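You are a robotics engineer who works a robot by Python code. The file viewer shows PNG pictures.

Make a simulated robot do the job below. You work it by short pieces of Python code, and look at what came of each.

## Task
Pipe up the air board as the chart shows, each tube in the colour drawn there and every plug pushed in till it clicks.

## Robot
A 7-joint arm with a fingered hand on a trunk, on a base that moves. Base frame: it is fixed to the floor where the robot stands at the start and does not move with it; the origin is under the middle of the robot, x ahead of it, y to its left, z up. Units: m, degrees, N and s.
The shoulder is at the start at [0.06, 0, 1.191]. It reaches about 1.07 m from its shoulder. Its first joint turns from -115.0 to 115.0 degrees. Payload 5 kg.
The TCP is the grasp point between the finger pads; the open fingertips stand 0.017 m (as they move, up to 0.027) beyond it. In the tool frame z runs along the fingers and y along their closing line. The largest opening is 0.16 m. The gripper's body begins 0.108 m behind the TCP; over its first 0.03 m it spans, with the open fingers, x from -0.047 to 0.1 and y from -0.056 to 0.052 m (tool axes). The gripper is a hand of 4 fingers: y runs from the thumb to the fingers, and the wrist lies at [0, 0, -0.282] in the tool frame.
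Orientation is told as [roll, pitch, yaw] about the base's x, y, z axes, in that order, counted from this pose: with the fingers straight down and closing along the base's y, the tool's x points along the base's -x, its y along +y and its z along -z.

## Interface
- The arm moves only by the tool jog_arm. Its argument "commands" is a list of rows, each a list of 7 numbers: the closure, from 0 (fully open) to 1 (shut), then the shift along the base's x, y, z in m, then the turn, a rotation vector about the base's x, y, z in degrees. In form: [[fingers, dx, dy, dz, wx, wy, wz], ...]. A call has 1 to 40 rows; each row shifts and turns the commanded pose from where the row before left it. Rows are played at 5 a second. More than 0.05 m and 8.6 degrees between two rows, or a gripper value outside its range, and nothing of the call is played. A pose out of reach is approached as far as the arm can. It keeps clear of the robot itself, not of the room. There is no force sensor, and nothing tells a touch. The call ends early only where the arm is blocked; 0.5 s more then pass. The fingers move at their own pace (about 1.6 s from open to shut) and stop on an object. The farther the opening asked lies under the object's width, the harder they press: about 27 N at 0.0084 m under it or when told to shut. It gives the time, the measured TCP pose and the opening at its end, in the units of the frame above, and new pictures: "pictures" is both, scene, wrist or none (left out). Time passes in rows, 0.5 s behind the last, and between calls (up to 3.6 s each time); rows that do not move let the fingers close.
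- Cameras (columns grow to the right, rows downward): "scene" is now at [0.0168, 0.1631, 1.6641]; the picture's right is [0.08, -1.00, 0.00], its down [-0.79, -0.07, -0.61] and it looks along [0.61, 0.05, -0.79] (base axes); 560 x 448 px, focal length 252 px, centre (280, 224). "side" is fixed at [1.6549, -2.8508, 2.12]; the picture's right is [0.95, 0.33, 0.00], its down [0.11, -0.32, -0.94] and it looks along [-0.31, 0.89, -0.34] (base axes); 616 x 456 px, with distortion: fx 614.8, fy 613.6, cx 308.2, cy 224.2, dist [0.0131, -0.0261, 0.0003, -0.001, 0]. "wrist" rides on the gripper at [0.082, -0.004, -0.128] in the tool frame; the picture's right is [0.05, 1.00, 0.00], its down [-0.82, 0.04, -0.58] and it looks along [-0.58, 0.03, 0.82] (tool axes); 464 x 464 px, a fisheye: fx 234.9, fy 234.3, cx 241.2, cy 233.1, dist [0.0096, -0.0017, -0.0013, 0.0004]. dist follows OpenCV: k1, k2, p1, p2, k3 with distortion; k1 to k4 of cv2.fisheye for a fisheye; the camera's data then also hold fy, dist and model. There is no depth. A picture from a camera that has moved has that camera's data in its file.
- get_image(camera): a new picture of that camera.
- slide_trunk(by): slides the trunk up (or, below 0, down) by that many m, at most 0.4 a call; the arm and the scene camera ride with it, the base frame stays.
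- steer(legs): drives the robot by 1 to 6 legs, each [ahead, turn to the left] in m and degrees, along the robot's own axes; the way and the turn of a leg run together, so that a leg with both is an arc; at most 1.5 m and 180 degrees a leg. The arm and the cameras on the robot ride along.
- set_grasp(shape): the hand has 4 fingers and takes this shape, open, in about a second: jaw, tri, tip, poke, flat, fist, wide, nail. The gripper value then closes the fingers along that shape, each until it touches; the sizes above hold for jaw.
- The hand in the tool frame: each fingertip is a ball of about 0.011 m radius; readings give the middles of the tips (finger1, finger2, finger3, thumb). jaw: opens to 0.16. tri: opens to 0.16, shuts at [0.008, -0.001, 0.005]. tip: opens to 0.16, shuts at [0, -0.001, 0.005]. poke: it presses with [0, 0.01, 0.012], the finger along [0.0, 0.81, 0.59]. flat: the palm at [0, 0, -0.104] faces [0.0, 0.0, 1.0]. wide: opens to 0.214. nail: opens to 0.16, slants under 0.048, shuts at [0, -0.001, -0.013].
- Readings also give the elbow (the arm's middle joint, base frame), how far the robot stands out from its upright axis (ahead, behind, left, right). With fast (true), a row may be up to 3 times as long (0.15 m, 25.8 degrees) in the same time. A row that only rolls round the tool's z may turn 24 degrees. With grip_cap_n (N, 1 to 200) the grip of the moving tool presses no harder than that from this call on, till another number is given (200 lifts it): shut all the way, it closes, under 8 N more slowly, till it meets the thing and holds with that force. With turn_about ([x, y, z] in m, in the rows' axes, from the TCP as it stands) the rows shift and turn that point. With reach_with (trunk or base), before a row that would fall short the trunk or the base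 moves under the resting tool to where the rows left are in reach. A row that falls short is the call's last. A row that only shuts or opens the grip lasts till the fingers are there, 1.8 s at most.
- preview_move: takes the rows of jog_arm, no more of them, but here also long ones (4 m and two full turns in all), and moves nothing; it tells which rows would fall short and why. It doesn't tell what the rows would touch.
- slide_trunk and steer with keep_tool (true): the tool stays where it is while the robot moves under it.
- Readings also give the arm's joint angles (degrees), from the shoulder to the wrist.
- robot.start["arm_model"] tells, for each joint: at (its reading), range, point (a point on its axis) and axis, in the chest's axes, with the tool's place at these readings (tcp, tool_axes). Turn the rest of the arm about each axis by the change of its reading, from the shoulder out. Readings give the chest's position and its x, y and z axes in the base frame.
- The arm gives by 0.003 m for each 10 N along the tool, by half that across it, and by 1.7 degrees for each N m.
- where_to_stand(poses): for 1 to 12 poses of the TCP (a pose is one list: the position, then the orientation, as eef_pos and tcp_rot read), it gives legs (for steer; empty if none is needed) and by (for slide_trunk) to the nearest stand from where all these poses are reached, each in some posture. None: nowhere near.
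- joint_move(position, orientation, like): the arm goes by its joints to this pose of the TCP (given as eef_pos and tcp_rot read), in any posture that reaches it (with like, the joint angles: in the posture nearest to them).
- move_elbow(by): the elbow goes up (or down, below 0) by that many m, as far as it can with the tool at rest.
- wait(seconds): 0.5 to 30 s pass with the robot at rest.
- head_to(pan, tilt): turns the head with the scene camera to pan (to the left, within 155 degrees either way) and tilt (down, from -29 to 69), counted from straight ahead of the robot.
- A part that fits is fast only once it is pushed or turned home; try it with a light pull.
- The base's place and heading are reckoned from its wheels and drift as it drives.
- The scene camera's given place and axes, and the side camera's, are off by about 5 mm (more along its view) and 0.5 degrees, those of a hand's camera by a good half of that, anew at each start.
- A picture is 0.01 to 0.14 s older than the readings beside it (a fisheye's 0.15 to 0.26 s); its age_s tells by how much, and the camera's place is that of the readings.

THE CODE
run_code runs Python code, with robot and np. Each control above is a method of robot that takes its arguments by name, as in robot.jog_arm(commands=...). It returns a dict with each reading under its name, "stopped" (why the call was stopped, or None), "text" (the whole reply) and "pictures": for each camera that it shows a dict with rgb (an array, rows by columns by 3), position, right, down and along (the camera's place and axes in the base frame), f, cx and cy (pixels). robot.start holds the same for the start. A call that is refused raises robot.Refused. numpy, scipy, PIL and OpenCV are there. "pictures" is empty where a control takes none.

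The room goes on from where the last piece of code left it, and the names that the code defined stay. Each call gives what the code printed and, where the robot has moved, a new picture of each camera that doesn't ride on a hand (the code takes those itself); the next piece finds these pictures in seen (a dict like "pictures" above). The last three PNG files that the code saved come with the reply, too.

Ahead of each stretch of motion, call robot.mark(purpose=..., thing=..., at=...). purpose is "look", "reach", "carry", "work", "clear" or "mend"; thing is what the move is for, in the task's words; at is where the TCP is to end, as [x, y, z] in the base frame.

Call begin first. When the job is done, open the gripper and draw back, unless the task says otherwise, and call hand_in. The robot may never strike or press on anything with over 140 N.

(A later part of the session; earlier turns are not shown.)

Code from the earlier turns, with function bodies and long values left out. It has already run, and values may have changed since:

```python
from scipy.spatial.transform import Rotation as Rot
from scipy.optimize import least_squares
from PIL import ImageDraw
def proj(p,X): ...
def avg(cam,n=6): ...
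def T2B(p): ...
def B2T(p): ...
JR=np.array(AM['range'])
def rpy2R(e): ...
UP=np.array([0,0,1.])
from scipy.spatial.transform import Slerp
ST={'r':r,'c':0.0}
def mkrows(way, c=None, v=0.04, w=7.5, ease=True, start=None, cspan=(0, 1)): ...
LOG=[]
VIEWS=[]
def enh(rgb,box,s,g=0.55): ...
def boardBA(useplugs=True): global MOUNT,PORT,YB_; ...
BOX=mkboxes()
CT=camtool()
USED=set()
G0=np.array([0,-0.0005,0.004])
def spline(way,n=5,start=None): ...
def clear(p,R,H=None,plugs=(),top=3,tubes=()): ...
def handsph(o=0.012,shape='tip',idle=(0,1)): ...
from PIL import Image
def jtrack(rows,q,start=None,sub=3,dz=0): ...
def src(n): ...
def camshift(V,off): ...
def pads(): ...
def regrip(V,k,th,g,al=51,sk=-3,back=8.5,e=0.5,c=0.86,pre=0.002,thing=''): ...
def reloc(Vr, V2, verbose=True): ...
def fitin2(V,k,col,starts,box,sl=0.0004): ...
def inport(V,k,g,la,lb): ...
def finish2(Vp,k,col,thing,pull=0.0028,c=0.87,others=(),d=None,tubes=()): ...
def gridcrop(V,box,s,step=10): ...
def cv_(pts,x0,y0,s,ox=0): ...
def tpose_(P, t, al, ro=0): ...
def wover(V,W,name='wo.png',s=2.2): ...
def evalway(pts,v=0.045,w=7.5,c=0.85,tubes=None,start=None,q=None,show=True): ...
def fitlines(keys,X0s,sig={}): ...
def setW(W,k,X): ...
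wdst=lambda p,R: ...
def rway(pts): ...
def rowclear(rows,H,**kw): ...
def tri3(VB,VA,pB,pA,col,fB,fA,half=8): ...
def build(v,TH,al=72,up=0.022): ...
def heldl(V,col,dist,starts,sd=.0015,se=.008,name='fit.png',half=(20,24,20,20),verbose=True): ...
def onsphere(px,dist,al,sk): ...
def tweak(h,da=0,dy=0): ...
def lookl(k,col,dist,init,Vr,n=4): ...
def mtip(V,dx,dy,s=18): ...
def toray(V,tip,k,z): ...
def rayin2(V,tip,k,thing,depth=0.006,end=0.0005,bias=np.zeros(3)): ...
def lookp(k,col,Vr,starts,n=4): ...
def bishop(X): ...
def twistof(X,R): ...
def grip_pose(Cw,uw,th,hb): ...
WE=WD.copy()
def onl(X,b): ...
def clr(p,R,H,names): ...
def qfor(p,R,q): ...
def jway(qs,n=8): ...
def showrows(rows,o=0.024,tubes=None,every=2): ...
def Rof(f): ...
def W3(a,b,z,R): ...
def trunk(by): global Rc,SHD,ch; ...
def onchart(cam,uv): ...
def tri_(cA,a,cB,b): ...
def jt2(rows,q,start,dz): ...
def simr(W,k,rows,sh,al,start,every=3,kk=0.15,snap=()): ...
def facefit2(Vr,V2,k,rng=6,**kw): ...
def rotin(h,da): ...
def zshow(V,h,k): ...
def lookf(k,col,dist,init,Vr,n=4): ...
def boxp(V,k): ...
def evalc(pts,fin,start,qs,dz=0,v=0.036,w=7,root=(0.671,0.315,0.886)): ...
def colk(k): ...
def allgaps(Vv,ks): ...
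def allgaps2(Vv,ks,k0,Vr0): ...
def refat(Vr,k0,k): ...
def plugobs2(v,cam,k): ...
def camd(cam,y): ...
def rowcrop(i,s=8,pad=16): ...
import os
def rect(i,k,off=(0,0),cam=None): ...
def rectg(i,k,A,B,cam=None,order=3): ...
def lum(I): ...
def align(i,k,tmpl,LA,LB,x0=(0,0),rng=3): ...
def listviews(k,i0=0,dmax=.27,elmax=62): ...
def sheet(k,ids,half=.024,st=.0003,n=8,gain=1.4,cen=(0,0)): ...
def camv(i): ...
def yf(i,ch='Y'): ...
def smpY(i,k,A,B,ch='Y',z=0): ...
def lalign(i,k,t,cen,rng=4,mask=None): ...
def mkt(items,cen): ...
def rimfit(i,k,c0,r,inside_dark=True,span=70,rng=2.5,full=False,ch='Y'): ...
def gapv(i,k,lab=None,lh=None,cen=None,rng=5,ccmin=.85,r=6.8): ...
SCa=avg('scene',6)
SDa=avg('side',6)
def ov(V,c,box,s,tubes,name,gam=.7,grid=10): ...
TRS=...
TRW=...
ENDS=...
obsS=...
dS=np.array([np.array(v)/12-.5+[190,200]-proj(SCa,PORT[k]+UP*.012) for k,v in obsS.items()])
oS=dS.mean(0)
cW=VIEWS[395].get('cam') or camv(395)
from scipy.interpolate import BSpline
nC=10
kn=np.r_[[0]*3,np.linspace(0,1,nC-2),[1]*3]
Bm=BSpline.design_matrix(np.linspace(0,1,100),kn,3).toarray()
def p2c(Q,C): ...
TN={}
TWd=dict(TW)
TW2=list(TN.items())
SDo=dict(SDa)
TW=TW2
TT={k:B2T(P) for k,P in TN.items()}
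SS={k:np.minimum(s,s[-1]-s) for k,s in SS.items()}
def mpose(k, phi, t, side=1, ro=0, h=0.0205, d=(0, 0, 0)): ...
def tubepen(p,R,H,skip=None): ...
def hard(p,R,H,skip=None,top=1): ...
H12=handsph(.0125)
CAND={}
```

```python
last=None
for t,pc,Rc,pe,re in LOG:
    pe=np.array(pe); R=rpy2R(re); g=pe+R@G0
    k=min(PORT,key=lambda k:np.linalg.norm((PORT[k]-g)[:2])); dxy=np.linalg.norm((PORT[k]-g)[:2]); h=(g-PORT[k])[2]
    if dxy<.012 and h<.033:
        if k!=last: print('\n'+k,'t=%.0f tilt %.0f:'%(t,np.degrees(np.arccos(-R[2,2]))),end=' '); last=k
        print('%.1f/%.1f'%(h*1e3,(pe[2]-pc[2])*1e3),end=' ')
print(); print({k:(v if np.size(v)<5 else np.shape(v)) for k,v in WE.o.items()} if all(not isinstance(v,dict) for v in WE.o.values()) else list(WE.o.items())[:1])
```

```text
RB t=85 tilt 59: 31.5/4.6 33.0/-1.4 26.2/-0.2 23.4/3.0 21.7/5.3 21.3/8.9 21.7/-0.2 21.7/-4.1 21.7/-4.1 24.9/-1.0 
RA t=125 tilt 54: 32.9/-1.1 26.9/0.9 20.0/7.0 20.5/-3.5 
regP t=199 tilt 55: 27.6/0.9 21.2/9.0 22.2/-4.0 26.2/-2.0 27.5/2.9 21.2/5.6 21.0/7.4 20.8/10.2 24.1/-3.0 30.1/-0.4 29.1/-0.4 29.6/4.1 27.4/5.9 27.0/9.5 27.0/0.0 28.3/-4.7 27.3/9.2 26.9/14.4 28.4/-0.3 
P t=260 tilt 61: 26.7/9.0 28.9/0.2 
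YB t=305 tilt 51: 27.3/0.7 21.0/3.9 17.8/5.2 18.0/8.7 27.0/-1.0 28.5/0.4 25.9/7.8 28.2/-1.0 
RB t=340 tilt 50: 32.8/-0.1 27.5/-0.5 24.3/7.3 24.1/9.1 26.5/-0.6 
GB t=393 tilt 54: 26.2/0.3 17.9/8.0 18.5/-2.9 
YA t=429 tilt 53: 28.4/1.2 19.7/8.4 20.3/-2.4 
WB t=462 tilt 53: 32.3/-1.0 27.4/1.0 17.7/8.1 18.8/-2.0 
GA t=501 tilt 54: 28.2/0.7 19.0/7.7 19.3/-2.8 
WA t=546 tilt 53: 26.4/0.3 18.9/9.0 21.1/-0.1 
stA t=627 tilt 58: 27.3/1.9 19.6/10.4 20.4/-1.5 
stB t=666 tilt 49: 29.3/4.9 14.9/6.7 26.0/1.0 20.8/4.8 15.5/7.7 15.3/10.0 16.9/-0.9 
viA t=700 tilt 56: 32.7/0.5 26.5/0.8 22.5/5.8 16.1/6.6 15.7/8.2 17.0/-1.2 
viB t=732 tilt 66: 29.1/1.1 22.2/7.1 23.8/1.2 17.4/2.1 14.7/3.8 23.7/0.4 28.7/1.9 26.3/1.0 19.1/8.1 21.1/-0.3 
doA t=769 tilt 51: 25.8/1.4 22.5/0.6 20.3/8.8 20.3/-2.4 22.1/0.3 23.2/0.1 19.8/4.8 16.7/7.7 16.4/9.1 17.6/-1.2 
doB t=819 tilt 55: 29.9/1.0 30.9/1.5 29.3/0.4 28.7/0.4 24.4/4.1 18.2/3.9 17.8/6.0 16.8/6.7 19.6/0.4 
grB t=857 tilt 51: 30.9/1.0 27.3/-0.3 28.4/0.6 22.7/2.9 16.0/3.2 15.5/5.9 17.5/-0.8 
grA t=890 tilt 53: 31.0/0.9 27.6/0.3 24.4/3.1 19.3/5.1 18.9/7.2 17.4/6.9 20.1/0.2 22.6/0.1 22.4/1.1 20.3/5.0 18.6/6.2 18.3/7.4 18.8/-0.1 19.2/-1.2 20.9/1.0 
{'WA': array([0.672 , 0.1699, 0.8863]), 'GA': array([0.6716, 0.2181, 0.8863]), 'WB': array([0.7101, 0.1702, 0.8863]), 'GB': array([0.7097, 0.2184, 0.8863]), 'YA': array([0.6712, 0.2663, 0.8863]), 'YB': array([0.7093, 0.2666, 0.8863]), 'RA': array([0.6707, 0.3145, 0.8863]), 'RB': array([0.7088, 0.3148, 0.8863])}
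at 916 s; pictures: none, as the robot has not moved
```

```python
ims=[]
for k,idl in (('RA',[54,55,56,57,58,109]),('YA',[158,159,160,161,162,176]),('YB',[125,126,129,132,133,134]),('GA',[186,187,188,189,190,203]),('WA',[199,200,201,202,203,305])):
    ims.append(np.array(sheet(k,idl,half=.022,st=.00016,n=6,cen=(0,.005))))
    for i in idl:
        g=gapv(i,k,ccmin=.6,rng=6); V=VIEWS[i]; print(k,i,'h %.1f'%((V['eef'][0]+V['eef'][1]@G0-PORT[k])[2]*1e3),{a:round(float(b),2) for a,b in g.items()} if g else None)
Image.fromarray(np.vstack(ims)).save('a.png')
```

```text
RA 54 h 32.9 None
RA 55 h 26.9 None
RA 56 h 20.0 None
RA 57 h 20.5 None
RA 58 h 20.5 None
RA 109 h 63.7 None
YA 158 h 33.8 None
YA 159 h 28.4 None
YA 160 h 19.7 None
YA 161 h 20.3 None
YA 162 h 61.8 {'i': 162.0, 'gap': 0.42, 'side': 0.14, 'rms': 0.21, 'cc': 0.98, 'el': 62.72, 'az': -3.76}
YA 176 h 59.6 {'i': 176.0, 'gap': 0.96, 'side': 0.04, 'rms': 0.33, 'cc': 0.84, 'el': 59.07, 'az': 57.45}
YB 125 h 18.0 None
YB 126 h 27.0 {'i': 126.0, 'gap': -1.03, 'side': -0.19, 'rms': 0.08, 'cc': 0.82, 'el': 72.25, 'az': 44.98}
YB 129 h 28.2 None
YB 132 h 24.3 None
YB 133 h 24.1 None
YB 134 h 26.5 None
GA 186 h 35.5 None
GA 187 h 28.2 None
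GA 188 h 19.0 None
GA 189 h 19.3 None
GA 190 h 69.4 None
GA 203 h 60.8 {'i': 203.0, 'gap': 0.18, 'side': 0.03, 'rms': 0.12, 'cc': 0.97, 'el': 60.91, 'az': 21.81}
WA 199 h 35.0 None
WA 200 h 26.4 None
WA 201 h 18.9 None
WA 202 h 21.1 None
WA 203 h 60.8 {'i': 203.0, 'gap': -0.27, 'side': -0.03, 'rms': 0.16, 'cc': 0.98, 'el': 62.55, 'az': -3.19}
WA 305 h 10.4 {'i': 305.0, 'gap': -0.21, 'side': -0.14, 'rms': 0.13, 'cc': 0.99, 'el': 42.55, 'az': -33.65}
at 916 s; pictures: a.png
```

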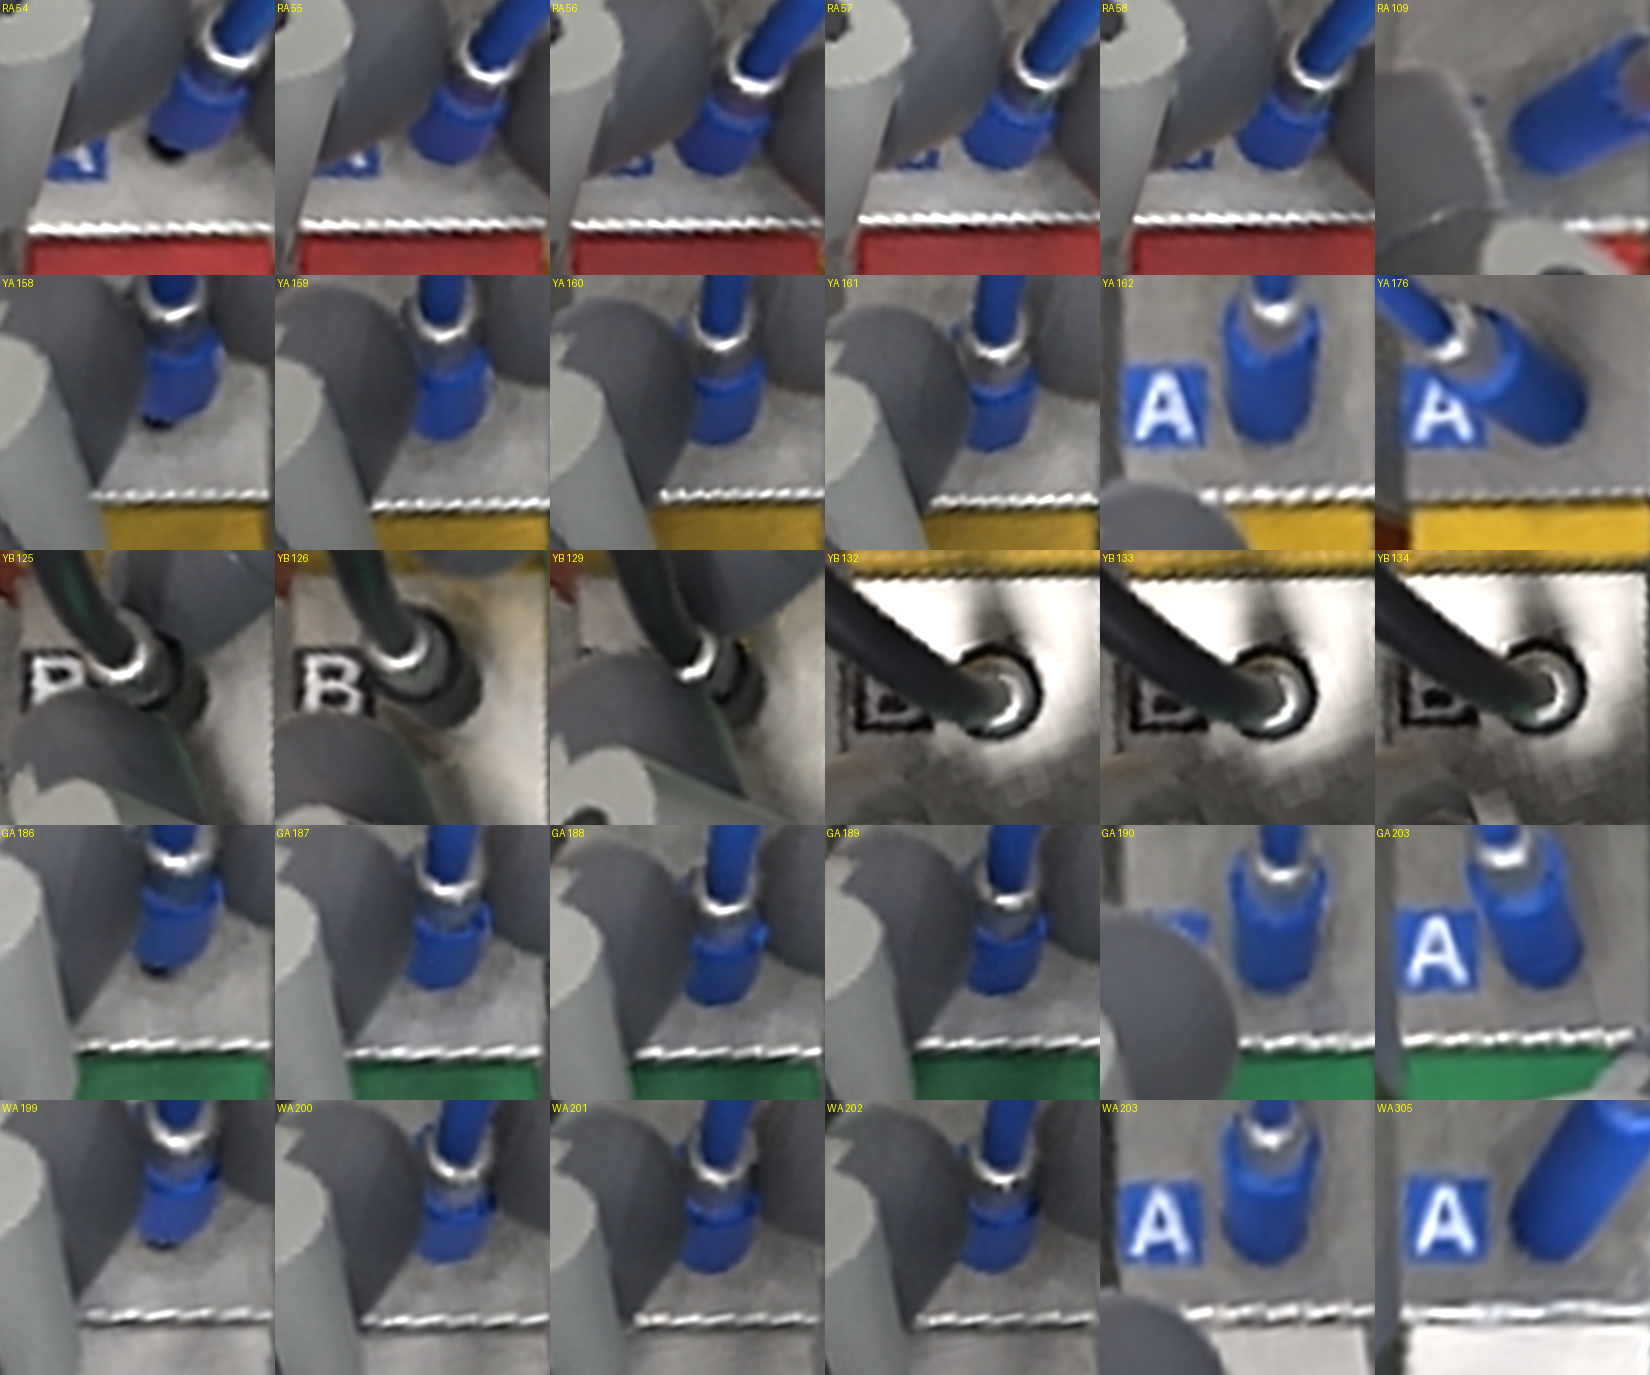

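```python
H18=handsph(.018)
for k in ['RA','YA','YB']:
    res_=[]
    for phi in list(range(-70,141,10)):
        for t in (15,25,35,45):
            for side in (1,-1):
                p,R=mpose(k,phi,t,side,h=.026); hd=hard(p,R,H18,k)[0]
                if hd[0]<1.5 or wdst(p,R)>.79: continue
                tp=tubepen(p,R,H18,k); res_.append((sum(v[0] for v in tp.values()),phi,t,side,hd,wdst(p,R),tp))
    res_.sort(key=lambda x:x[0]); CAND[k]=res_; print(k,len(res_))
    for sd in (1,-1):
        for x in [y for y in res_ if y[3]==sd][:9]: print('  %.2f'%x[0],x[1:5],'wd %.2f'%x[5],{a:b[1:] for a,b in x[6].items()})
```

```text
RA 51
  0.09 (40, 25, 1, (5.9, 'plug RB', 'thk1')) wd 0.75 {'P': (10, 147, 'palm'), 'RA': (2, 146, 'cam'), 'RB': (0, 19, 'thk1'), 'YB': (1, 51, 'thk2')}
  0.24 (10, 25, 1, (4.9, 'plug regP', 'f30')) wd 0.74 {'P': (14, 166, 'wrist'), 'YB': (10, 42, 'thk2')}
  0.28 (30, 25, 1, (7.9, 'valves', 'thn')) wd 0.75 {'P': (14, 114, 'palm'), 'RA': (1, 146, 'cam'), 'YB': (10, 51, 'thk2')}
  0.29 (10, 15, 1, (5.6, 'plug YA', 'th0')) wd 0.70 {'P': (9, 118, 'palm'), 'WB': (16, 225, 'cam'), 'RB': (6, 99, 'th2'), 'YA': (6, 56, 'thk2'), 'YB': (1, 46, 'thk2')}
  0.32 (0, 25, 1, (3.9, 'plug YA', 'th0')) wd 0.74 {'P': (8, 37, 'f21'), 'YA': (6, 51, 'thk2'), 'YB': (8, 84, 'th2')}
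  0.33 (-40, 15, 1, (7.8, 'valves', 'thn')) wd 0.66 {'P': (6, 60, 'f2k2'), 'RA': (17, 137, 'palm'), 'RB': (15, 136, 'palm'), 'YB': (6, 143, 'palm')}
  0.33 (40, 15, 1, (4.9, 'plug stB', 'f10')) wd 0.70 {'P': (6, 114, 'palm'), 'WB': (16, 208, 'cam'), 'RA': (18, 160, 'cam'), 'YB': (8, 51, 'thk2')}
  0.35 (-40, 25, 1, (5.5, 'plug YA', 'thk1')) wd 0.68 {'P': (12, 78, 'f12'), 'GB': (2, 95, 'palm'), 'RB': (11, 131, 'palm'), 'YA': (4, 79, 'th2'), 'YB': (11, 97, 'palm')}
  0.35 (20, 15, 1, (7.8, 'valves', 'thn')) wd 0.70 {'P': (8, 118, 'palm'), 'WB': (18, 222, 'cam'), 'RA': (3, 160, 'cam'), 'RB': (3, 94, 'th2'), 'YB': (10, 46, 'thk2')}
  0.16 (110, 35, -1, (1.5, 'plug RB', 'f20')) wd 0.70 {'P': (13, 82, 'f32'), 'WA': (3, 151, 'palm')}
  0.19 (110, 25, -1, (1.5, 'plug RB', 'f20')) wd 0.68 {'P': (14, 64, 'f22'), 'WA': (2, 183, 'palm')}
  0.21 (120, 15, -1, (4.4, 'plug RB', 'f20')) wd 0.64 {'P': (12, 55, 'f2k2'), 'WA': (3, 211, 'palm'), 'WB': (8, 221, 'palm')}
  0.28 (140, 45, -1, (2.4, 'plug P', 'f2k1')) wd 0.64 {'P': (2, 14, 'f21'), 'WA': (16, 169, 'palm'), 'GA': (9, 216, 'palm'), 'WB': (12, 125, 'wrist')}
  0.29 (50, 15, -1, (3.1, 'plug GB', 'f30')) wd 0.70 {'P': (13, 123, 'palm'), 'RB': (6, 94, 'f32'), 'YB': (12, 70, 'f3k2')}
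  0.30 (120, 25, -1, (4.1, 'plug RB', 'f20')) wd 0.66 {'P': (13, 50, 'f22'), 'WA': (14, 192, 'palm'), 'WB': (7, 193, 'palm')}
  0.30 (140, 25, -1, (5.5, 'plug P', 'f2k1')) wd 0.62 {'P': (6, 27, 'f21'), 'WA': (17, 215, 'palm'), 'WB': (14, 171, 'wrist')}
  0.32 (50, 25, -1, (2.1, 'plug RB', 'f2k1')) wd 0.75 {'P': (11, 147, 'palm'), 'RB': (1, 14, 'f2k1'), 'YB': (14, 56, 'f31')}
  0.33 (140, 35, -1, (3.8, 'plug P', 'f2k1')) wd 0.63 {'P': (4, 23, 'f21'), 'WA': (21, 220, 'palm'), 'GA': (10, 216, 'palm'), 'WB': (16, 148, 'wrist')}
YA 22
  0.16 (40, 25, 1, (4.8, 'plug RA', 'f2k1')) wd 0.73 {'P': (6, 100, 'palm'), 'RA': (3, 118, 'palm'), 'YB': (11, 120, 'palm')}
  0.21 (50, 25, 1, (2.3, 'plug YB', 'thk1')) wd 0.72 {'P': (5, 128, 'palm'), 'RA': (5, 118, 'palm'), 'YB': (4, 14, 'thk1')}
  0.24 (40, 35, 1, (1.7, 'plug RA', 'f2k1')) wd 0.78 {'P': (20, 96, 'palm'), 'RA': (2, 24, 'f21'), 'YB': (0, 9, 'thk1')}
  0.29 (50, 15, 1, (5.0, 'plug YB', 'th0')) wd 0.67 {'RA': (14, 132, 'palm'), 'RB': (12, 187, 'cam'), 'YB': (14, 93, 'th2')}
  0.38 (40, 15, 1, (7.8, 'valves', 'thn')) wd 0.68 {'GB': (8, 50, 'thk2'), 'RA': (16, 132, 'palm'), 'RB': (8, 136, 'palm'), 'YB': (12, 116, 'palm')}
  0.49 (-50, 25, 1, (1.6, 'plug YB', 'f2k1')) wd 0.65 {'WA': (7, 82, 'th2'), 'WB': (9, 143, 'palm'), 'GB': (7, 132, 'palm'), 'RA': (12, 156, 'cam'), 'RB': (4, 140, 'palm'), 'YA': (15, 135, 'palm'), 'YB': (22, 176, 'wrist')}
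  0.54 (30, 15, 1, (3.8, 'plug RA', 'f2k1')) wd 0.68 {'GB': (16, 55, 'thk2'), 'RA': (16, 127, 'palm'), 'RB': (9, 136, 'palm'), 'YB': (18, 120, 'palm')}
  0.58 (-40, 15, 1, (3.5, 'rcaps', 'f30')) wd 0.64 {'WA': (6, 87, 'th2'), 'GA': (2, 51, 'th1'), 'WB': (15, 157, 'palm'), 'GB': (16, 145, 'palm'), 'RA': (7, 160, 'cam'), 'RB': (19, 173, 'palm'), 'YA': (12, 131, 'palm'), 'YB': (15, 167, 'wrist')}
  0.62 (-50, 15, 1, (4.6, 'plug YB', 'f2k1')) wd 0.63 {'WA': (9, 100, 'th2'), 'GA': (2, 69, 'th2'), 'WB': (15, 162, 'palm'), 'GB': (18, 150, 'palm'), 'RA': (5, 156, 'cam'), 'RB': (15, 140, 'palm'), 'YA': (13, 140, 'palm'), 'YB': (19, 176, 'wrist')}
  0.24 (50, 25, -1, (2.1, 'plug YB', 'f2k1')) wd 0.72 {'P': (5, 128, 'palm'), 'GB': (6, 64, 'f3k2'), 'RA': (5, 123, 'palm'), 'YB': (8, 74, 'f22')}
  0.49 (50, 15, -1, (3.1, 'plug WB', 'f30')) wd 0.68 {'P': (12, 118, 'cam'), 'GB': (10, 64, 'f32'), 'RA': (13, 132, 'palm'), 'RB': (8, 136, 'palm'), 'YB': (14, 93, 'f22')}
  0.59 (-50, 25, -1, (2.0, 'plug YB', 'thk1')) wd 0.65 {'WA': (11, 41, 'f1k2'), 'GA': (1, 60, 'f22'), 'WB': (10, 143, 'palm'), 'GB': (7, 132, 'palm'), 'RB': (4, 145, 'palm'), 'YA': (16, 135, 'palm'), 'YB': (5, 14, 'thk1')}
  0.66 (-40, 25, -1, (5.2, 'fcaps', 'f10')) wd 0.66 {'WA': (8, 32, 'f11'), 'GA': (4, 42, 'f21'), 'WB': (15, 78, 'f12'), 'GB': (7, 127, 'palm'), 'RB': (3, 140, 'palm'), 'YA': (13, 131, 'palm'), 'YB': (16, 167, 'wrist')}
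  0.69 (-50, 15, -1, (4.5, 'plug YB', 'th0')) wd 0.63 {'WA': (10, 55, 'f1k2'), 'GA': (7, 101, 'f32'), 'WB': (16, 162, 'palm'), 'GB': (19, 150, 'palm'), 'RB': (15, 140, 'palm'), 'YA': (14, 140, 'palm'), 'YB': (19, 176, 'wrist')}
  0.70 (-40, 15, -1, (7.8, 'valves', 'thn')) wd 0.64 {'WA': (10, 55, 'f12'), 'GA': (5, 64, 'f22'), 'WB': (13, 92, 'f12'), 'GB': (17, 145, 'palm'), 'RB': (6, 42, 'th1'), 'YA': (12, 131, 'palm'), 'YB': (16, 171, 'wrist')}
  0.72 (-40, 35, -1, (1.8, 'plug YB', 'thk1')) wd 0.69 {'WA': (9, 23, 'f11'), 'GA': (6, 28, 'f21'), 'WB': (12, 60, 'f12'), 'YA': (17, 135, 'palm'), 'YB': (12, 153, 'palm')}
  0.85 (130, 15, -1, (4.2, 'rcaps', 'f10')) wd 0.60 {'P': (9, 50, 'f11'), 'WA': (20, 206, 'cam'), 'GA': (15, 119, 'th2'), 'WB': (14, 175, 'palm'), 'GB': (22, 164, 'palm'), 'RA': (13, 127, 'palm'), 'RB': (12, 42, 'f21')}
YB 18
  0.09 (-50, 35, 1, (3.4, 'plug YA', 'thn')) wd 0.71 {'WB': (8, 74, 'th2')}
  0.12 (-40, 25, 1, (4.3, 'rcaps', 'f20')) wd 0.70 {'WB': (2, 83, 'th2'), 'GB': (2, 68, 'th2'), 'YB': (10, 125, 'palm')}
  0.12 (-40, 35, 1, (1.5, 'plug GB', 'thk1')) wd 0.73 {'WB': (2, 65, 'th2'), 'GB': (4, 27, 'th1')}
  0.14 (-50, 45, 1, (2.0, 'plug YA', 'thn')) wd 0.73 {'WB': (8, 56, 'th2'), 'YB': (4, 148, 'cam')}
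  0.17 (-40, 15, 1, (2.8, 'rcaps', 'f2n')) wd 0.67 {'WB': (2, 97, 'th2'), 'GB': (8, 86, 'th2'), 'RA': (2, 141, 'cam'), 'YB': (11, 162, 'palm')}
  0.18 (-50, 25, 1, (2.1, 'rcaps', 'f2n')) wd 0.68 {'GA': (1, 37, 'th1'), 'WB': (6, 92, 'th2'), 'GB': (1, 73, 'th2'), 'YA': (1, 131, 'palm'), 'YB': (17, 167, 'palm')}
  0.21 (-30, 15, 1, (5.5, 'rcaps', 'f20')) wd 0.68 {'GB': (8, 77, 'th2'), 'RA': (6, 146, 'cam'), 'YB': (14, 162, 'palm')}
  0.22 (-30, 25, 1, (2.9, 'plug GB', 'thk1')) wd 0.71 {'GB': (8, 32, 'th1'), 'YB': (6, 120, 'palm')}
  0.37 (-20, 15, 1, (5.0, 'plug GB', 'thk1')) wd 0.69 {'P': (3, 82, 'f1k2'), 'GB': (10, 32, 'th1'), 'RA': (7, 146, 'cam'), 'YB': (15, 157, 'palm')}
  0.17 (40, 25, -1, (4.3, 'rcaps', 'f20')) wd 0.76 {'P': (16, 147, 'palm'), 'RB': (4, 33, 'th1')}
  0.19 (40, 15, -1, (2.8, 'rcaps', 'f2n')) wd 0.71 {'P': (6, 123, 'palm'), 'RA': (7, 52, 'thk2'), 'YB': (5, 129, 'palm')}
  0.20 (30, 15, -1, (5.3, 'plug WB', 'f30')) wd 0.71 {'P': (2, 147, 'palm'), 'RB': (6, 28, 'th1'), 'YB': (9, 129, 'palm')}
  0.26 (30, 25, -1, (2.8, 'plug RB', 'thk1')) wd 0.76 {'P': (2, 151, 'palm'), 'RB': (10, 23, 'th1')}
  0.28 (50, 25, -1, (2.1, 'rcaps', 'f2n')) wd 0.75 {'P': (21, 114, 'palm'), 'RA': (6, 38, 'th1')}
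  0.62 (140, 25, -1, (1.9, 'rcaps', 'f2n')) wd 0.61 {'P': (13, 60, 'f12'), 'WA': (2, 211, 'cam'), 'GA': (8, 55, 'thk2'), 'WB': (14, 203, 'palm'), 'GB': (3, 145, 'palm'), 'RA': (17, 113, 'palm'), 'RB': (14, 150, 'palm')}
at 916 s; pictures: none, as the robot has not moved
```

```python
class Rod:
    EI=1e-3
    def __init__(s,k,N=46):
        P=TT[k]; L=np.r_[0,np.cumsum(np.linalg.norm(np.diff(P,axis=0),axis=1))]; u=np.linspace(0,L[-1],N+1); X=np.stack([np.interp(u,L,P[:,j]) for j in range(3)],1)
        s.k=k; s.l=L[-1]/N; z=np.array([0,0,s.l]); s.X=np.vstack([X[0]-z,X,X[-1]-z]); s.n=len(s.X); s.X0=s.X.copy()
        D2=np.diff(np.eye(s.n),2,axis=0); s.Kb=s.EI/s.l**3*D2.T@D2; s.KB=np.kron(s.Kb,np.eye(3)); s.ks=3e4; s.f0=np.zeros_like(s.X); s.free=np.arange(6,3*s.n-6); s.F=0; s.who=None
        for i in range(60): s.it(None,2.0,s.X0,.3)
        s.f0=2.0*(s.X0-s.X); s.X0=s.X.copy()
    def it(s,H,ka,XA,damp):
        X=s.X; g=s.Kb@X-s.f0+ka*(X-XA); K=s.KB.copy(); K4=K.reshape(s.n,3,s.n,3); I=np.arange(s.n-1); J=np.arange(s.n)
        d=np.diff(X,axis=0); ln=np.linalg.norm(d,axis=1); t=d/ln[:,None]; T=s.ks*(ln-s.l); g[1:]+=T[:,None]*t; g[:-1]-=T[:,None]*t; s.T=T
        tt=t[:,:,None]*t[:,None]; B=s.ks*tt+(np.clip(T,0,20)/ln)[:,None,None]*(np.eye(3)-tt)
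        K4[I,:,I,:]+=B; K4[I+1,:,I+1,:]+=B; K4[I,:,I+1,:]-=B; K4[I+1,:,I,:]-=B; K4[J,:,J,:]+=(ka+damp)*np.eye(3); s.F=0; s.who=None
        if H is not None:
            nm,W,r=H; E=X[:,None]-W[None]; D=np.linalg.norm(E,axis=2); pen=r[None]+.003-D; pen[:2]=pen[-2:]=-1; j=pen.argmax(1); p=pen[J,j]; a=np.where(p>0)[0]
            if len(a):
                nn=E[a,j[a]]/D[a,j[a]][:,None]; kc=600.; g[a]-=kc*p[a,None]*nn; K4[a,:,a,:]+=kc*nn[:,:,None]*nn[:,None]; s.F=float(np.linalg.norm((kc*p[a,None]*nn).sum(0))); s.who=(nm[j[a[p[a].argmax()]]],int(a[p[a].argmax()]))
        f=s.free; dx=-np.linalg.solve(K[np.ix_(f,f)],g.ravel()[f]); m=np.abs(dx).max(); dx*=min(1,.002/max(m,1e-9)); s.X=X.copy(); s.X.ravel()[f]+=dx; return m
    def step(s,H,n=8):
        nm,W,r=H
        if np.abs(s.X-s.X0).max()<3e-4 and (np.linalg.norm(s.X[:,None]-W[None],axis=2)-r-.003).min()>0: s.F=0; s.who=None; return
        for i in range(n):
            if s.it(H,.05,s.X0,1.5)<1e-4: break
import copy,time
t0=time.time(); ROD0={k:Rod(k) for k in TT}; print(time.time()-t0,{k:round(float(np.abs(r.f0).sum(0)[2]),2) for k,r in ROD0.items()})
def hsim(o):
    nm,X,r=handsph(o,idle=(0,)); nm=list(nm); X=list(X); r=list(r)
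    for z in (-.17,-.21,-.255): nm.append('wrist'); X.append(np.array([0,0,z])); r.append(.048)
    for x in (-.014,.014):
        for y in (-.018,.018): nm.append('palm'); X.append(np.array([x,y,-.13])); r.append(.027)
    nm+=['cam','cam']; X+=[np.array([.07,-.005,-.138]),np.array([.047,-.005,-.15])]; r+=[.017,.016]
    return nm,np.array(X),np.array(r)
def simway(way,rods=None,ds=.003,every=10,show=True):
    # way: list of (p,R,o)
    rods=rods or copy.deepcopy(ROD0); mx={k:[0,0,None] for k in rods}; hmin=(99,); n=0
    for (p0,Ra,o0),(p1,Rb,o1) in zip(way[:-1],way[1:]):
        ang=(Rot.from_matrix(Rb@Ra.T)).as_rotvec(); m=int(np.ceil(max(np.linalg.norm(p1-p0),np.linalg.norm(ang)*.14,abs(o1-o0)/2,1e-6)/ds))
        for f in np.arange(1,m+1)/m:
            p=p0+(p1-p0)*f; R=Rot.from_rotvec(ang*f).as_matrix()@Ra; o=o0+(o1-o0)*f; nm,X,r=hsim(o); H=(nm,B2T(p+X@R.T),r)
            for k,rd in rods.items():
                rd.step(H); dv=np.linalg.norm(rd.X-rd.X0,axis=1).max(); mx[k][1]=max(mx[k][1],dv)
                if rd.F>mx[k][0]: mx[k][0]=rd.F; mx[k][2]=rd.who
    if show: print('  max:',{k:('%.1fN'%v[0],'%.0fmm'%(v[1]*1e3),v[2]) for k,v in mx.items() if v[1]>.004}); print('  end:',{k:('%.1fN'%r.F,'%.0fmm'%(np.linalg.norm(r.X-r.X0,axis=1).max()*1e3),r.who) for k,r in rods.items() if r.F>0})
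    return rods
def draw3(rods,p,R,o,name=None,s=1500):
    nm,X,r=hsim(o); W=B2T(p+X@R.T); ims=[]
    for ax,(u,v,dp) in enumerate(((np.array([0,-1,0]),np.array([-1,0,0]),np.array([0,0,1])),(np.array([1,0,0]),np.array([0,0,-1]),np.array([0,-1,0])),(np.array([0,1,0]),np.array([0,0,-1]),np.array([1,0,0])))):
        c=np.array([.68,.29,.98]); I=Image.new('RGB',(600,600),(235,235,235)); d=ImageDraw.Draw(I); f=lambda P:np.array([(P-c)@u*s+300,(P-c)@v*s+300]); it=[]
        for w,rr,n_ in zip(W,r,nm): it.append((w@dp,w,rr,(0,170,0) if n_=='cam' else (230,160,60) if n_[:2]=='th' else (200,200,90) if n_[:2]=='f2' else (170,170,170),True))
        for k,rd in rods.items():
            Xi=np.stack([np.interp(np.linspace(1,rd.n-2,200),np.arange(rd.n),rd.X[:,j]) for j in range(3)],1); col=(220,0,0) if k=='P' else (30,70,230) if k[1]=='A' else (0,0,0)
            it+=[(x@dp,x,.003,col,False) for x in Xi]
            for e in ENDS[k]: it+=[((B2T(PORT[e])+[0,0,h])@dp,B2T(PORT[e])+[0,0,h],.0068,col,False) for h in np.arange(.005,.02,.003)]
        for _,w,rr,col,ol in sorted(it,key=lambda x:x[0]):
            q=f(w); d.ellipse([q[0]-rr*s,q[1]-rr*s,q[0]+rr*s,q[1]+rr*s],fill=None if (ol and ax==0) else col,outline=(90,90,90) if ol and ax else col if ol else None)
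        ims.append(np.array(I))
    I=np.hstack(ims)
    if name: Image.fromarray(I).save(name)
    return I
def axial(k,phi,t,side,L=.22,o0=.03,o1=.018,ro=0):
    p,R=mpose(k,phi,t,side,ro,h=.026); return [(p-R[:,2]*L,R,o0),(p-R[:,2]*.05,R,o0),(p,R,o1)]
ims=[]
for k,ph,t,sd in (('RA',40,25,1),('YA',43,25,1),('YB',-45,30,1)):
    t0=time.time(); print(k); w=axial(k,ph,t,sd); rods=simway(w); ims.append(draw3(rods,*w[-1])); simway(w[::-1],rods); print(time.time()-t0)
Image.fromarray(np.vstack(ims)).save('a.png')
```

```text
0.35934996604919434 {'P': 0.08, 'WA': 0.19, 'GA': 0.19, 'WB': 0.14, 'GB': 0.1, 'RA': 0.03, 'RB': 0.1, 'YA': 0.08, 'YB': 0.06}
RA
  max: {'P': ('0.2N', '43mm', ('palm', 13)), 'RB': ('1.6N', '79mm', ('th0', 5))}
  end: {'P': ('0.1N', '38mm', ('palm', 13)), 'RA': ('0.0N', '1mm', ('cam', 16)), 'RB': ('1.4N', '79mm', ('thk2', 6))}
  max: {'P': ('0.5N', '37mm', ('palm', 15)), 'RB': ('1.5N', '78mm', ('thk2', 7))}
  end: {}
1.5754892826080322
YA
  max: {'P': ('0.0N', '7mm', ('palm', 17)), 'WA': ('0.0N', '8mm', ('f10', 28)), 'WB': ('0.0N', '6mm', ('cam', 19)), 'RA': ('1.9N', '64mm', ('f21', 5)), 'YB': ('0.9N', '67mm', ('th2', 11))}
  end: {'P': ('0.0N', '7mm', ('palm', 11)), 'WB': ('0.0N', '6mm', ('cam', 19)), 'RA': ('1.9N', '64mm', ('f21', 5)), 'YB': ('0.3N', '44mm', ('th2', 9))}
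  max: {'P': ('0.1N', '7mm', ('palm', 17)), 'WA': ('0.0N', '7mm', ('f10', 28)), 'RA': ('1.6N', '62mm', ('f21', 5)), 'YB': ('0.5N', '62mm', ('thk2', 13))}
  end: {}
2.544583797454834
YB
  max: {'WB': ('0.4N', '24mm', ('th2', 9)), 'GB': ('1.4N', '84mm', ('thk2', 6))}
  end: {'WB': ('0.0N', '9mm', ('th2', 9)), 'GB': ('1.4N', '84mm', ('thk2', 6)), 'YB': ('0.0N', '1mm', ('palm', 14))}
  max: {'WB': ('0.1N', '25mm', ('thk2', 8)), 'GB': ('1.3N', '82mm', ('th1', 6))}
  end: {}
1.9588229656219482
at 916 s; pictures: a.png
```

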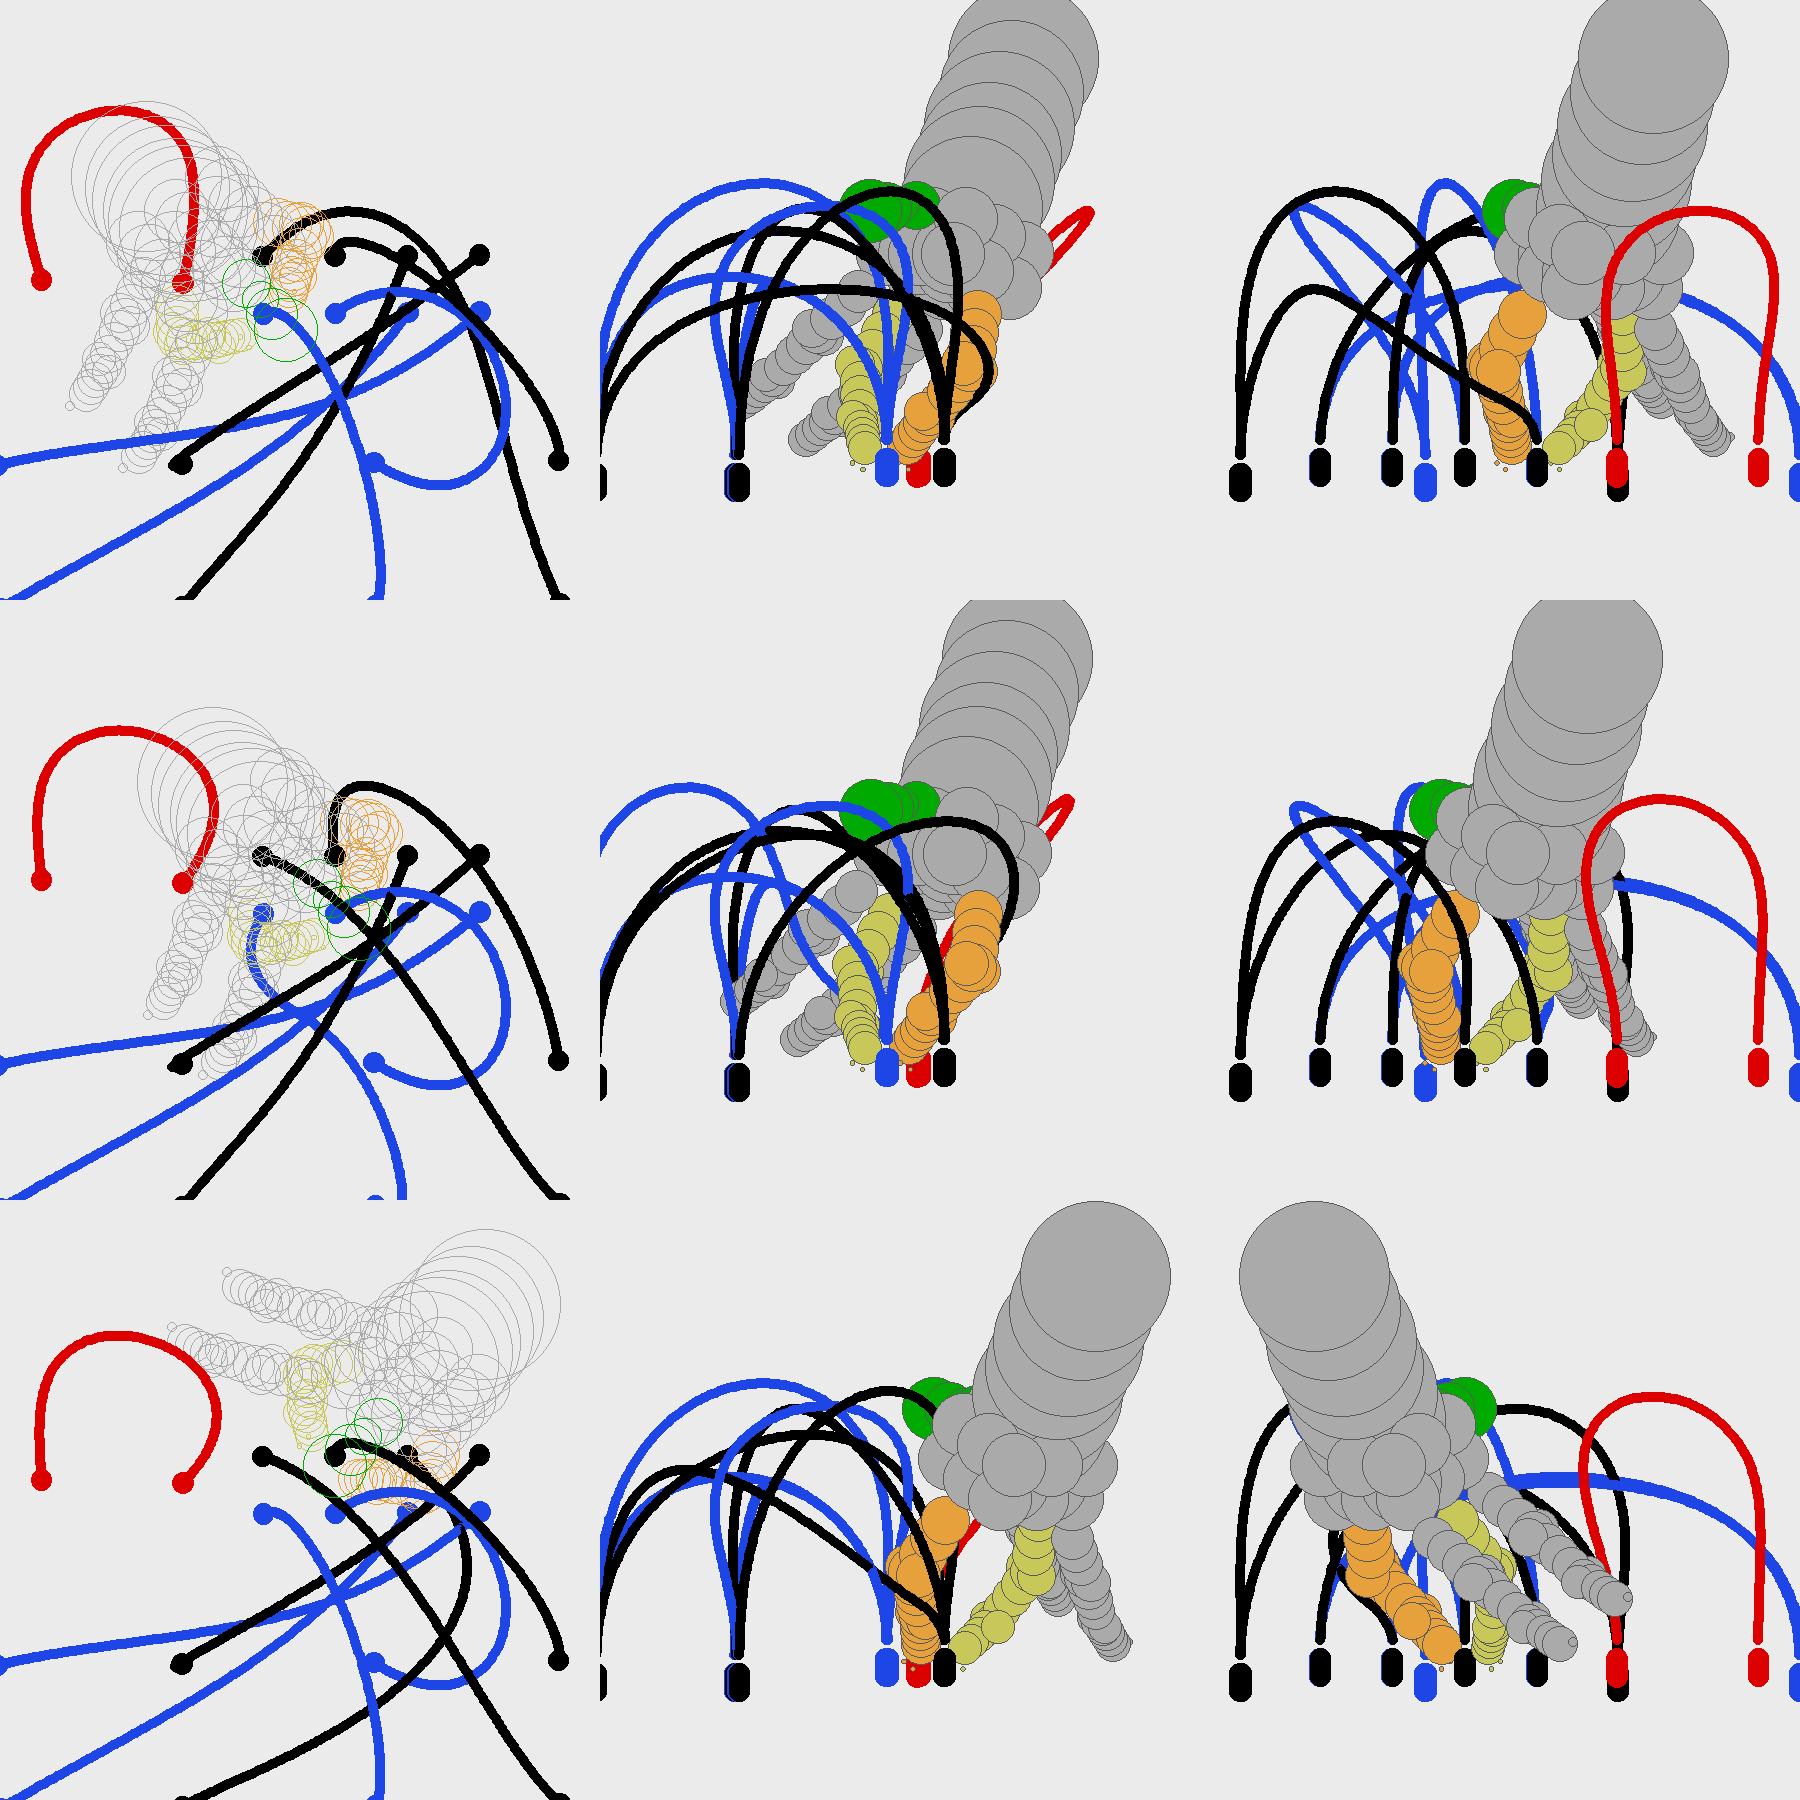

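```python
print(os.cpu_count())
p0,R0_=ST['cmd']; print(B2T(p0),B2T(R0_[:,0]),B2T(R0_[:,2]))
def test_way(way,v=.045,w=7.5,start=None,q=None,show=False):
    rows=mkrows(spline(way,start=start),v=v,w=w,start=start); tr=jtrack(rows,ST['r']['joint angles'] if q is None else q,start=start); Q=np.array([x for x,_,_ in tr])
    print('rows',len(rows),'margin',np.round(np.minimum(Q-JR[:,0],JR[:,1]-Q).min(0)).astype(int).tolist(),'min|q6| %.0f'%np.abs(Q[:,5]).min(),'err %.4f'%max(e for _,e,_ in tr),'end',np.round(Q[-1]).astype(int).tolist(),'elbow',np.round(tr[-1][2],2),'maxstep %.0f'%np.abs(np.diff(Q,axis=0)).max())
    return rows,Q
def ori(phi,t,side): return mpose('RA',phi,t,side)[1]
for k,ph,t,sd in (('RA',40,25,1),('YA',43,25,1),('YB',-45,30,1),('RA',50,20,-1),('YA',50,25,-1),('YB',40,25,-1),('RA',120,20,-1)):
    p,R=mpose(k,ph,t,sd,h=.026); sl=Slerp([0,1],Rot.from_matrix([R0_,R])); print(k,ph,t,sd,'turn %.0f'%np.degrees(Rot.from_matrix(R@R0_.T).magnitude()))
    test_way([W3(.40,.31,1.09,sl(.3).as_matrix()),W3(.58,.31,1.13,sl(.75).as_matrix()),(p+UP*.19+T2B(np.array([.03,.02,0])),R),(p,R)])
```

```text
2
[0.3252 0.3108 0.9316] [ 0.3019 -0.122   0.9455] [ 0.8767 -0.3542 -0.3256]
RA 40 25 1 turn 123
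rows 22 margin [28, 53, 70, 38, 0, 25, 10] min|q6| 102 err 0.0117 end [-12, 102, 74, 45, 138, -115, 145] elbow [0.53 0.1  1.27] maxstep 12
YA 43 25 1 turn 121
rows 22 margin [28, 58, 80, 40, 0, 33, 18] min|q6| 101 err 0.0082 end [-5, 97, 64, 56, 141, -108, 141] elbow [0.55 0.05 1.3 ] maxstep 12
YB -45 30 1 turn 158
rows 27 margin [27, 40, 122, 0, 24, 60, 7] min|q6| 25 err 0.1584 end [-13, 77, 5, 64, -136, -67, 151] elbow [0.55 0.08 1.41] maxstep 30
RA 50 20 -1 turn 111
rows 21 margin [29, 54, 83, 13, 4, 49, 45] min|q6| 69 err 0.0000 end [-11, 91, 55, 57, 143, -95, -49] elbow [0.55 0.09 1.34] maxstep 17
YA 50 25 -1 turn 114
rows 21 margin [29, 56, 83, 14, 1, 44, 45] min|q6| 74 err 0.0000 end [-8, 92, 55, 58, 145, -101, -49] elbow [0.55 0.07 1.33] maxstep 16
YB 40 25 -1 turn 110
rows 21 margin [29, 55, 82, 15, 0, 31, 45] min|q6| 72 err 0.0001 end [-11, 98, 61, 42, 147, -109, -45] elbow [0.54 0.09 1.3 ] maxstep 20
RA 120 20 -1 turn 154
rows 26 margin [28, 56, 82, 6, 24, 60, 45] min|q6| 71 err 0.0001 end [-9, 86, 53, 80, 115, -85, -95] elbow [0.55 0.08 1.37] maxstep 15
at 916 s; pictures: none, as the robot has not moved
```

```python
from functools import lru_cache
@lru_cache(None)
def _hs(o): return hsim(o/1e3)
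@lru_cache(None)
def _hh(o): return handsph(o/1e3,idle=(0,))
PLG={k:B2T(PORT[k]) for k in PORT}; BXA=np.array([[float(x) for x in v] for v in BOX.values()])
def hardfast(p,R,o,skip=None):
    nm,X,r=_hh(int(round(o*1e3))); W=B2T(p+X@R.T); m=W[:,2]-r<.895
    if not m.any(): return .02
    W=W[m]; r=r[m]; d=np.stack([np.maximum(BXA[:,0]-W[:,:1],W[:,:1]-BXA[:,1]),np.maximum(BXA[:,2]-W[:,1:2],W[:,1:2]-BXA[:,3]),W[:,2:]-BXA[:,4]],2); D=(np.linalg.norm(np.maximum(d,0),axis=2)+np.minimum(d.max(2),0)-r[:,None]).min()
    C=np.array([v for k,v in PLG.items() if k!=skip]); rr=np.hypot(W[:,:1]-C[:,0],W[:,1:2]-C[:,1]); h=W[:,2:]-C[:,2]
    return min(D,min((np.hypot(np.maximum(rr-rad,0),np.maximum(h-ht,0))-r[:,None]).min() for rad,ht in ((.007,.022),(.005,.030))))
def fresh():
    out={}
    for k,r in ROD0.items(): c=copy.copy(r); c.X=r.X0.copy(); out[k]=c
    return out
def score(way,k,ds=.005,rods=None,det=False):
    rods=rods or fresh(); F={k_:0 for k_ in rods}; Dv=dict(F); hm=1
    for (p0,Ra,o0),(p1,Rb,o1) in zip(way[:-1],way[1:]):
        ang=(Rot.from_matrix(Rb@Ra.T)).as_rotvec(); m=int(np.ceil(max(np.linalg.norm(p1-p0),np.linalg.norm(ang)*.14,abs(o1-o0)/2,1e-6)/ds))
        for f in np.arange(1,m+1)/m:
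            p=p0+(p1-p0)*f; R=Rot.from_rotvec(ang*f).as_matrix()@Ra; o=o0+(o1-o0)*f; nm,X,r=_hs(int(round(o*1e3))); H=(nm,B2T(p+X@R.T),r); hm=min(hm,hardfast(p,R,o,k))
            for k_,rd in rods.items(): rd.step(H,5); F[k_]=max(F[k_],rd.F); Dv[k_]=max(Dv[k_],np.linalg.norm(rd.X-rd.X0,axis=1).max())
    c=sum(F.values())+sum(r.F for r in rods.values())+sum(Dv.values())/.06+max(0,.003-hm)*600
    return (c,{a:('%.1fN'%F[a],'%.0f'%(Dv[a]*1e3)) for a in F if Dv[a]>.004},round(hm*1e3,1),rods) if det else c
def pway(k,side,x):
    phi,t,s1,y1,h1,o1,s2,y2,h2,o2,s3,y3=x; p,R=mpose(k,phi,t,side,h=.026); es=T2B(np.array([np.cos(np.radians(phi)),np.sin(np.radians(phi)),0])); ey=np.cross(UP,es); f=lambda s,y,h:p+(es*s+ey*y+UP*h)*1e-3
    o1=np.clip(o1,18,120); o2=np.clip(o2,14,120)
    return [(f(s3,y3,195),R,o2*1e-3),(f(s2,y2,h2),R,o2*1e-3),(f(s1,y1,h1),R,o1*1e-3),(p,R,.018)]
SIG=np.array([2.5,2,8,5,6,10,12,8,12,12,18,15]); BEST={}
def opt(k,side,x0,T=25,seed=0,tag=None):
    rs=np.random.RandomState(seed); key=(k,side,tag); x=np.array(BEST[key][1] if key in BEST else x0,float); c=score(pway(k,side,x),k); t0=time.time(); n=0
    while time.time()-t0<T:
        y=x+SIG*rs.randn(len(x))*(rs.rand(len(x))<.45)*rs.choice([.5,1,1.6]); w=pway(k,side,y); n+=1
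        if max(wdst(a,b) for a,b,_ in w)>.785 or hard(w[-1][0],w[-1][1],H18,k)[0][0]<1.5: continue
        d=score(w,k)
        if d<c: x,c=y,d
    BEST[key]=(c,x); print(key,n,np.round(x).astype(int).tolist(),score(pway(k,side,x),k,det=True)[:3])
opt('RA',1,[40,25,20,-8,15,50,45,-15,60,60,45,-15],25)
opt('YA',1,[43,25,20,0,18,70,50,0,50,80,50,0],25)
opt('YB',-1,[38,22,20,8,15,50,50,10,50,60,50,0],25)
```

```text
('RA', 1, None) 91 [41, 23, 14, -7, 9, 46, 24, -6, 61, 43, 70, -20] (np.float64(1.4454005724795695), {'P': ('0.1N', '38'), 'RA': ('0.0N', '7'), 'RB': ('0.1N', '9')}, np.float64(4.6))
('YA', 1, None) 55 [44, 25, 10, 8, 23, 79, 45, -10, 80, 93, 46, 29] (np.float64(0.8125118789351066), {'P': ('0.0N', '10'), 'WB': ('0.0N', '5'), 'RA': ('0.0N', '5'), 'YB': ('0.1N', '9')}, np.float64(4.2))
('YB', -1, None) 70 [39, 21, 25, 29, 38, 58, 49, 8, 52, 87, 43, 18] (np.float64(2.5008664537614784), {'P': ('0.8N', '33'), 'RB': ('0.7N', '6')}, np.float64(3.8))
at 916 s; pictures: none, as the robot has not moved
```

```python
opt('YA',-1,[48,24,10,8,23,79,45,-10,80,93,46,10],25)
opt('RA',-1,[48,20,14,-7,12,46,24,-6,61,50,50,-20],25)
opt('RA',-1,[120,20,10,0,20,30,20,0,70,40,20,0],20,tag='left')
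opt('YB',-1,None,20,seed=1)
```

```text
('YA', -1, None) 105 [47, 27, 9, -1, 11, 75, 44, -5, 101, 97, 69, 17] (np.float64(1.1761388755153241), {'P': ('0.1N', '28'), 'YB': ('0.1N', '20')}, np.float64(3.1))
('RA', -1, None) 89 [51, 20, 12, -2, 16, 81, 16, -16, 81, 55, 57, -43] (np.float64(1.4239192093447262), {'P': ('0.1N', '37'), 'YB': ('0.2N', '16')}, np.float64(3.3))
('RA', -1, 'left') 33 [123, 23, 24, 15, 36, 28, 40, 5, 63, 52, 35, 0] (np.float64(4.30797757657482), {'P': ('0.8N', '46'), 'WA': ('0.1N', '42'), 'GA': ('0.0N', '14'), 'WB': ('0.2N', '44')}, np.float64(4.9))
('YB', -1, None) 69 [39, 21, 25, 33, 38, 58, 49, 11, 40, 105, 43, 26] (np.float64(2.427716187412001), {'P': ('0.7N', '37'), 'RB': ('0.6N', '5')}, np.float64(3.6))
at 916 s; pictures: none, as the robot has not moved
```

```python
def camat(p,R):
    c=dict(CT); c['position']=p+R@CT['position']
    for a in ('right','down','along'): c[a]=R@CT[a]
    return c
def simview(rods,p,R,o,s=2):
    c=camat(p,R); I=Image.new('RGB',(464*s,464*s),(200,200,200)); d=ImageDraw.Draw(I); it=[]
    for k_,(a0,a1,b0,b1,z) in BOX.items():
        if k_ in ('table','bench'): continue
        Q=np.vstack([np.linspace(u,v,12) for u,v in (((a0,b0,z),(a1,b0,z)),((a1,b0,z),(a1,b1,z)),((a1,b1,z),(a0,b1,z)),((a0,b1,z),(a0,b0,z)))]); d.line([tuple(q) for q in proj(c,T2B(Q))*s],fill=(90,90,90))
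    nm,X,r=hsim(o)
    for w,rr,n_ in zip(p+X@R.T,r,nm):
        if n_[:2] in ('th','f2','f1','f3'): it.append((w,rr,(150,150,150)))
    for k,rd in rods.items():
        Xi=T2B(np.stack([np.interp(np.linspace(1,rd.n-2,300),np.arange(rd.n),rd.X[:,j]) for j in range(3)],1)); col=(220,0,0) if k=='P' else (30,70,230) if k[1]=='A' else (0,0,0); it+=[(x,.003,col) for x in Xi]
        for e in ENDS[k]: it+=[(PORT[e]+UP*h,.0068,col) for h in np.arange(.003,.02,.002)]+[(PORT[e]+UP*.026,.005,(250,250,250))]
    for w,rr,col in sorted(it,key=lambda x:-np.linalg.norm(x[0]-c['position'])):
        v=w-c['position']; D=np.linalg.norm(v)
        if v@c['along']<0: continue
        q=proj(c,w)*s; rp=rr/D*235*s; d.ellipse([q[0]-rp,q[1]-rp,q[0]+rp,q[1]+rp],fill=col)
    for k in PORT: d.text(tuple(proj(c,PORT[k]-UP*.008)*s),k,fill=(255,255,0))
    return np.array(I.resize((600,600)))
ims=[];vs=[]
for k in ('RA','YA','YB'):
    w=pway(k,-1,BEST[k,-1,None][1]); rods=score(w,k,det=True)[3]; ims.append(draw3(rods,*w[-1])); vs.append(simview(rods,*w[-1]))
Image.fromarray(np.vstack(ims)).save('a.png'); Image.fromarray(np.hstack(vs)).save('b.png')
```

```text
at 916 s; pictures: a.png, b.png
```

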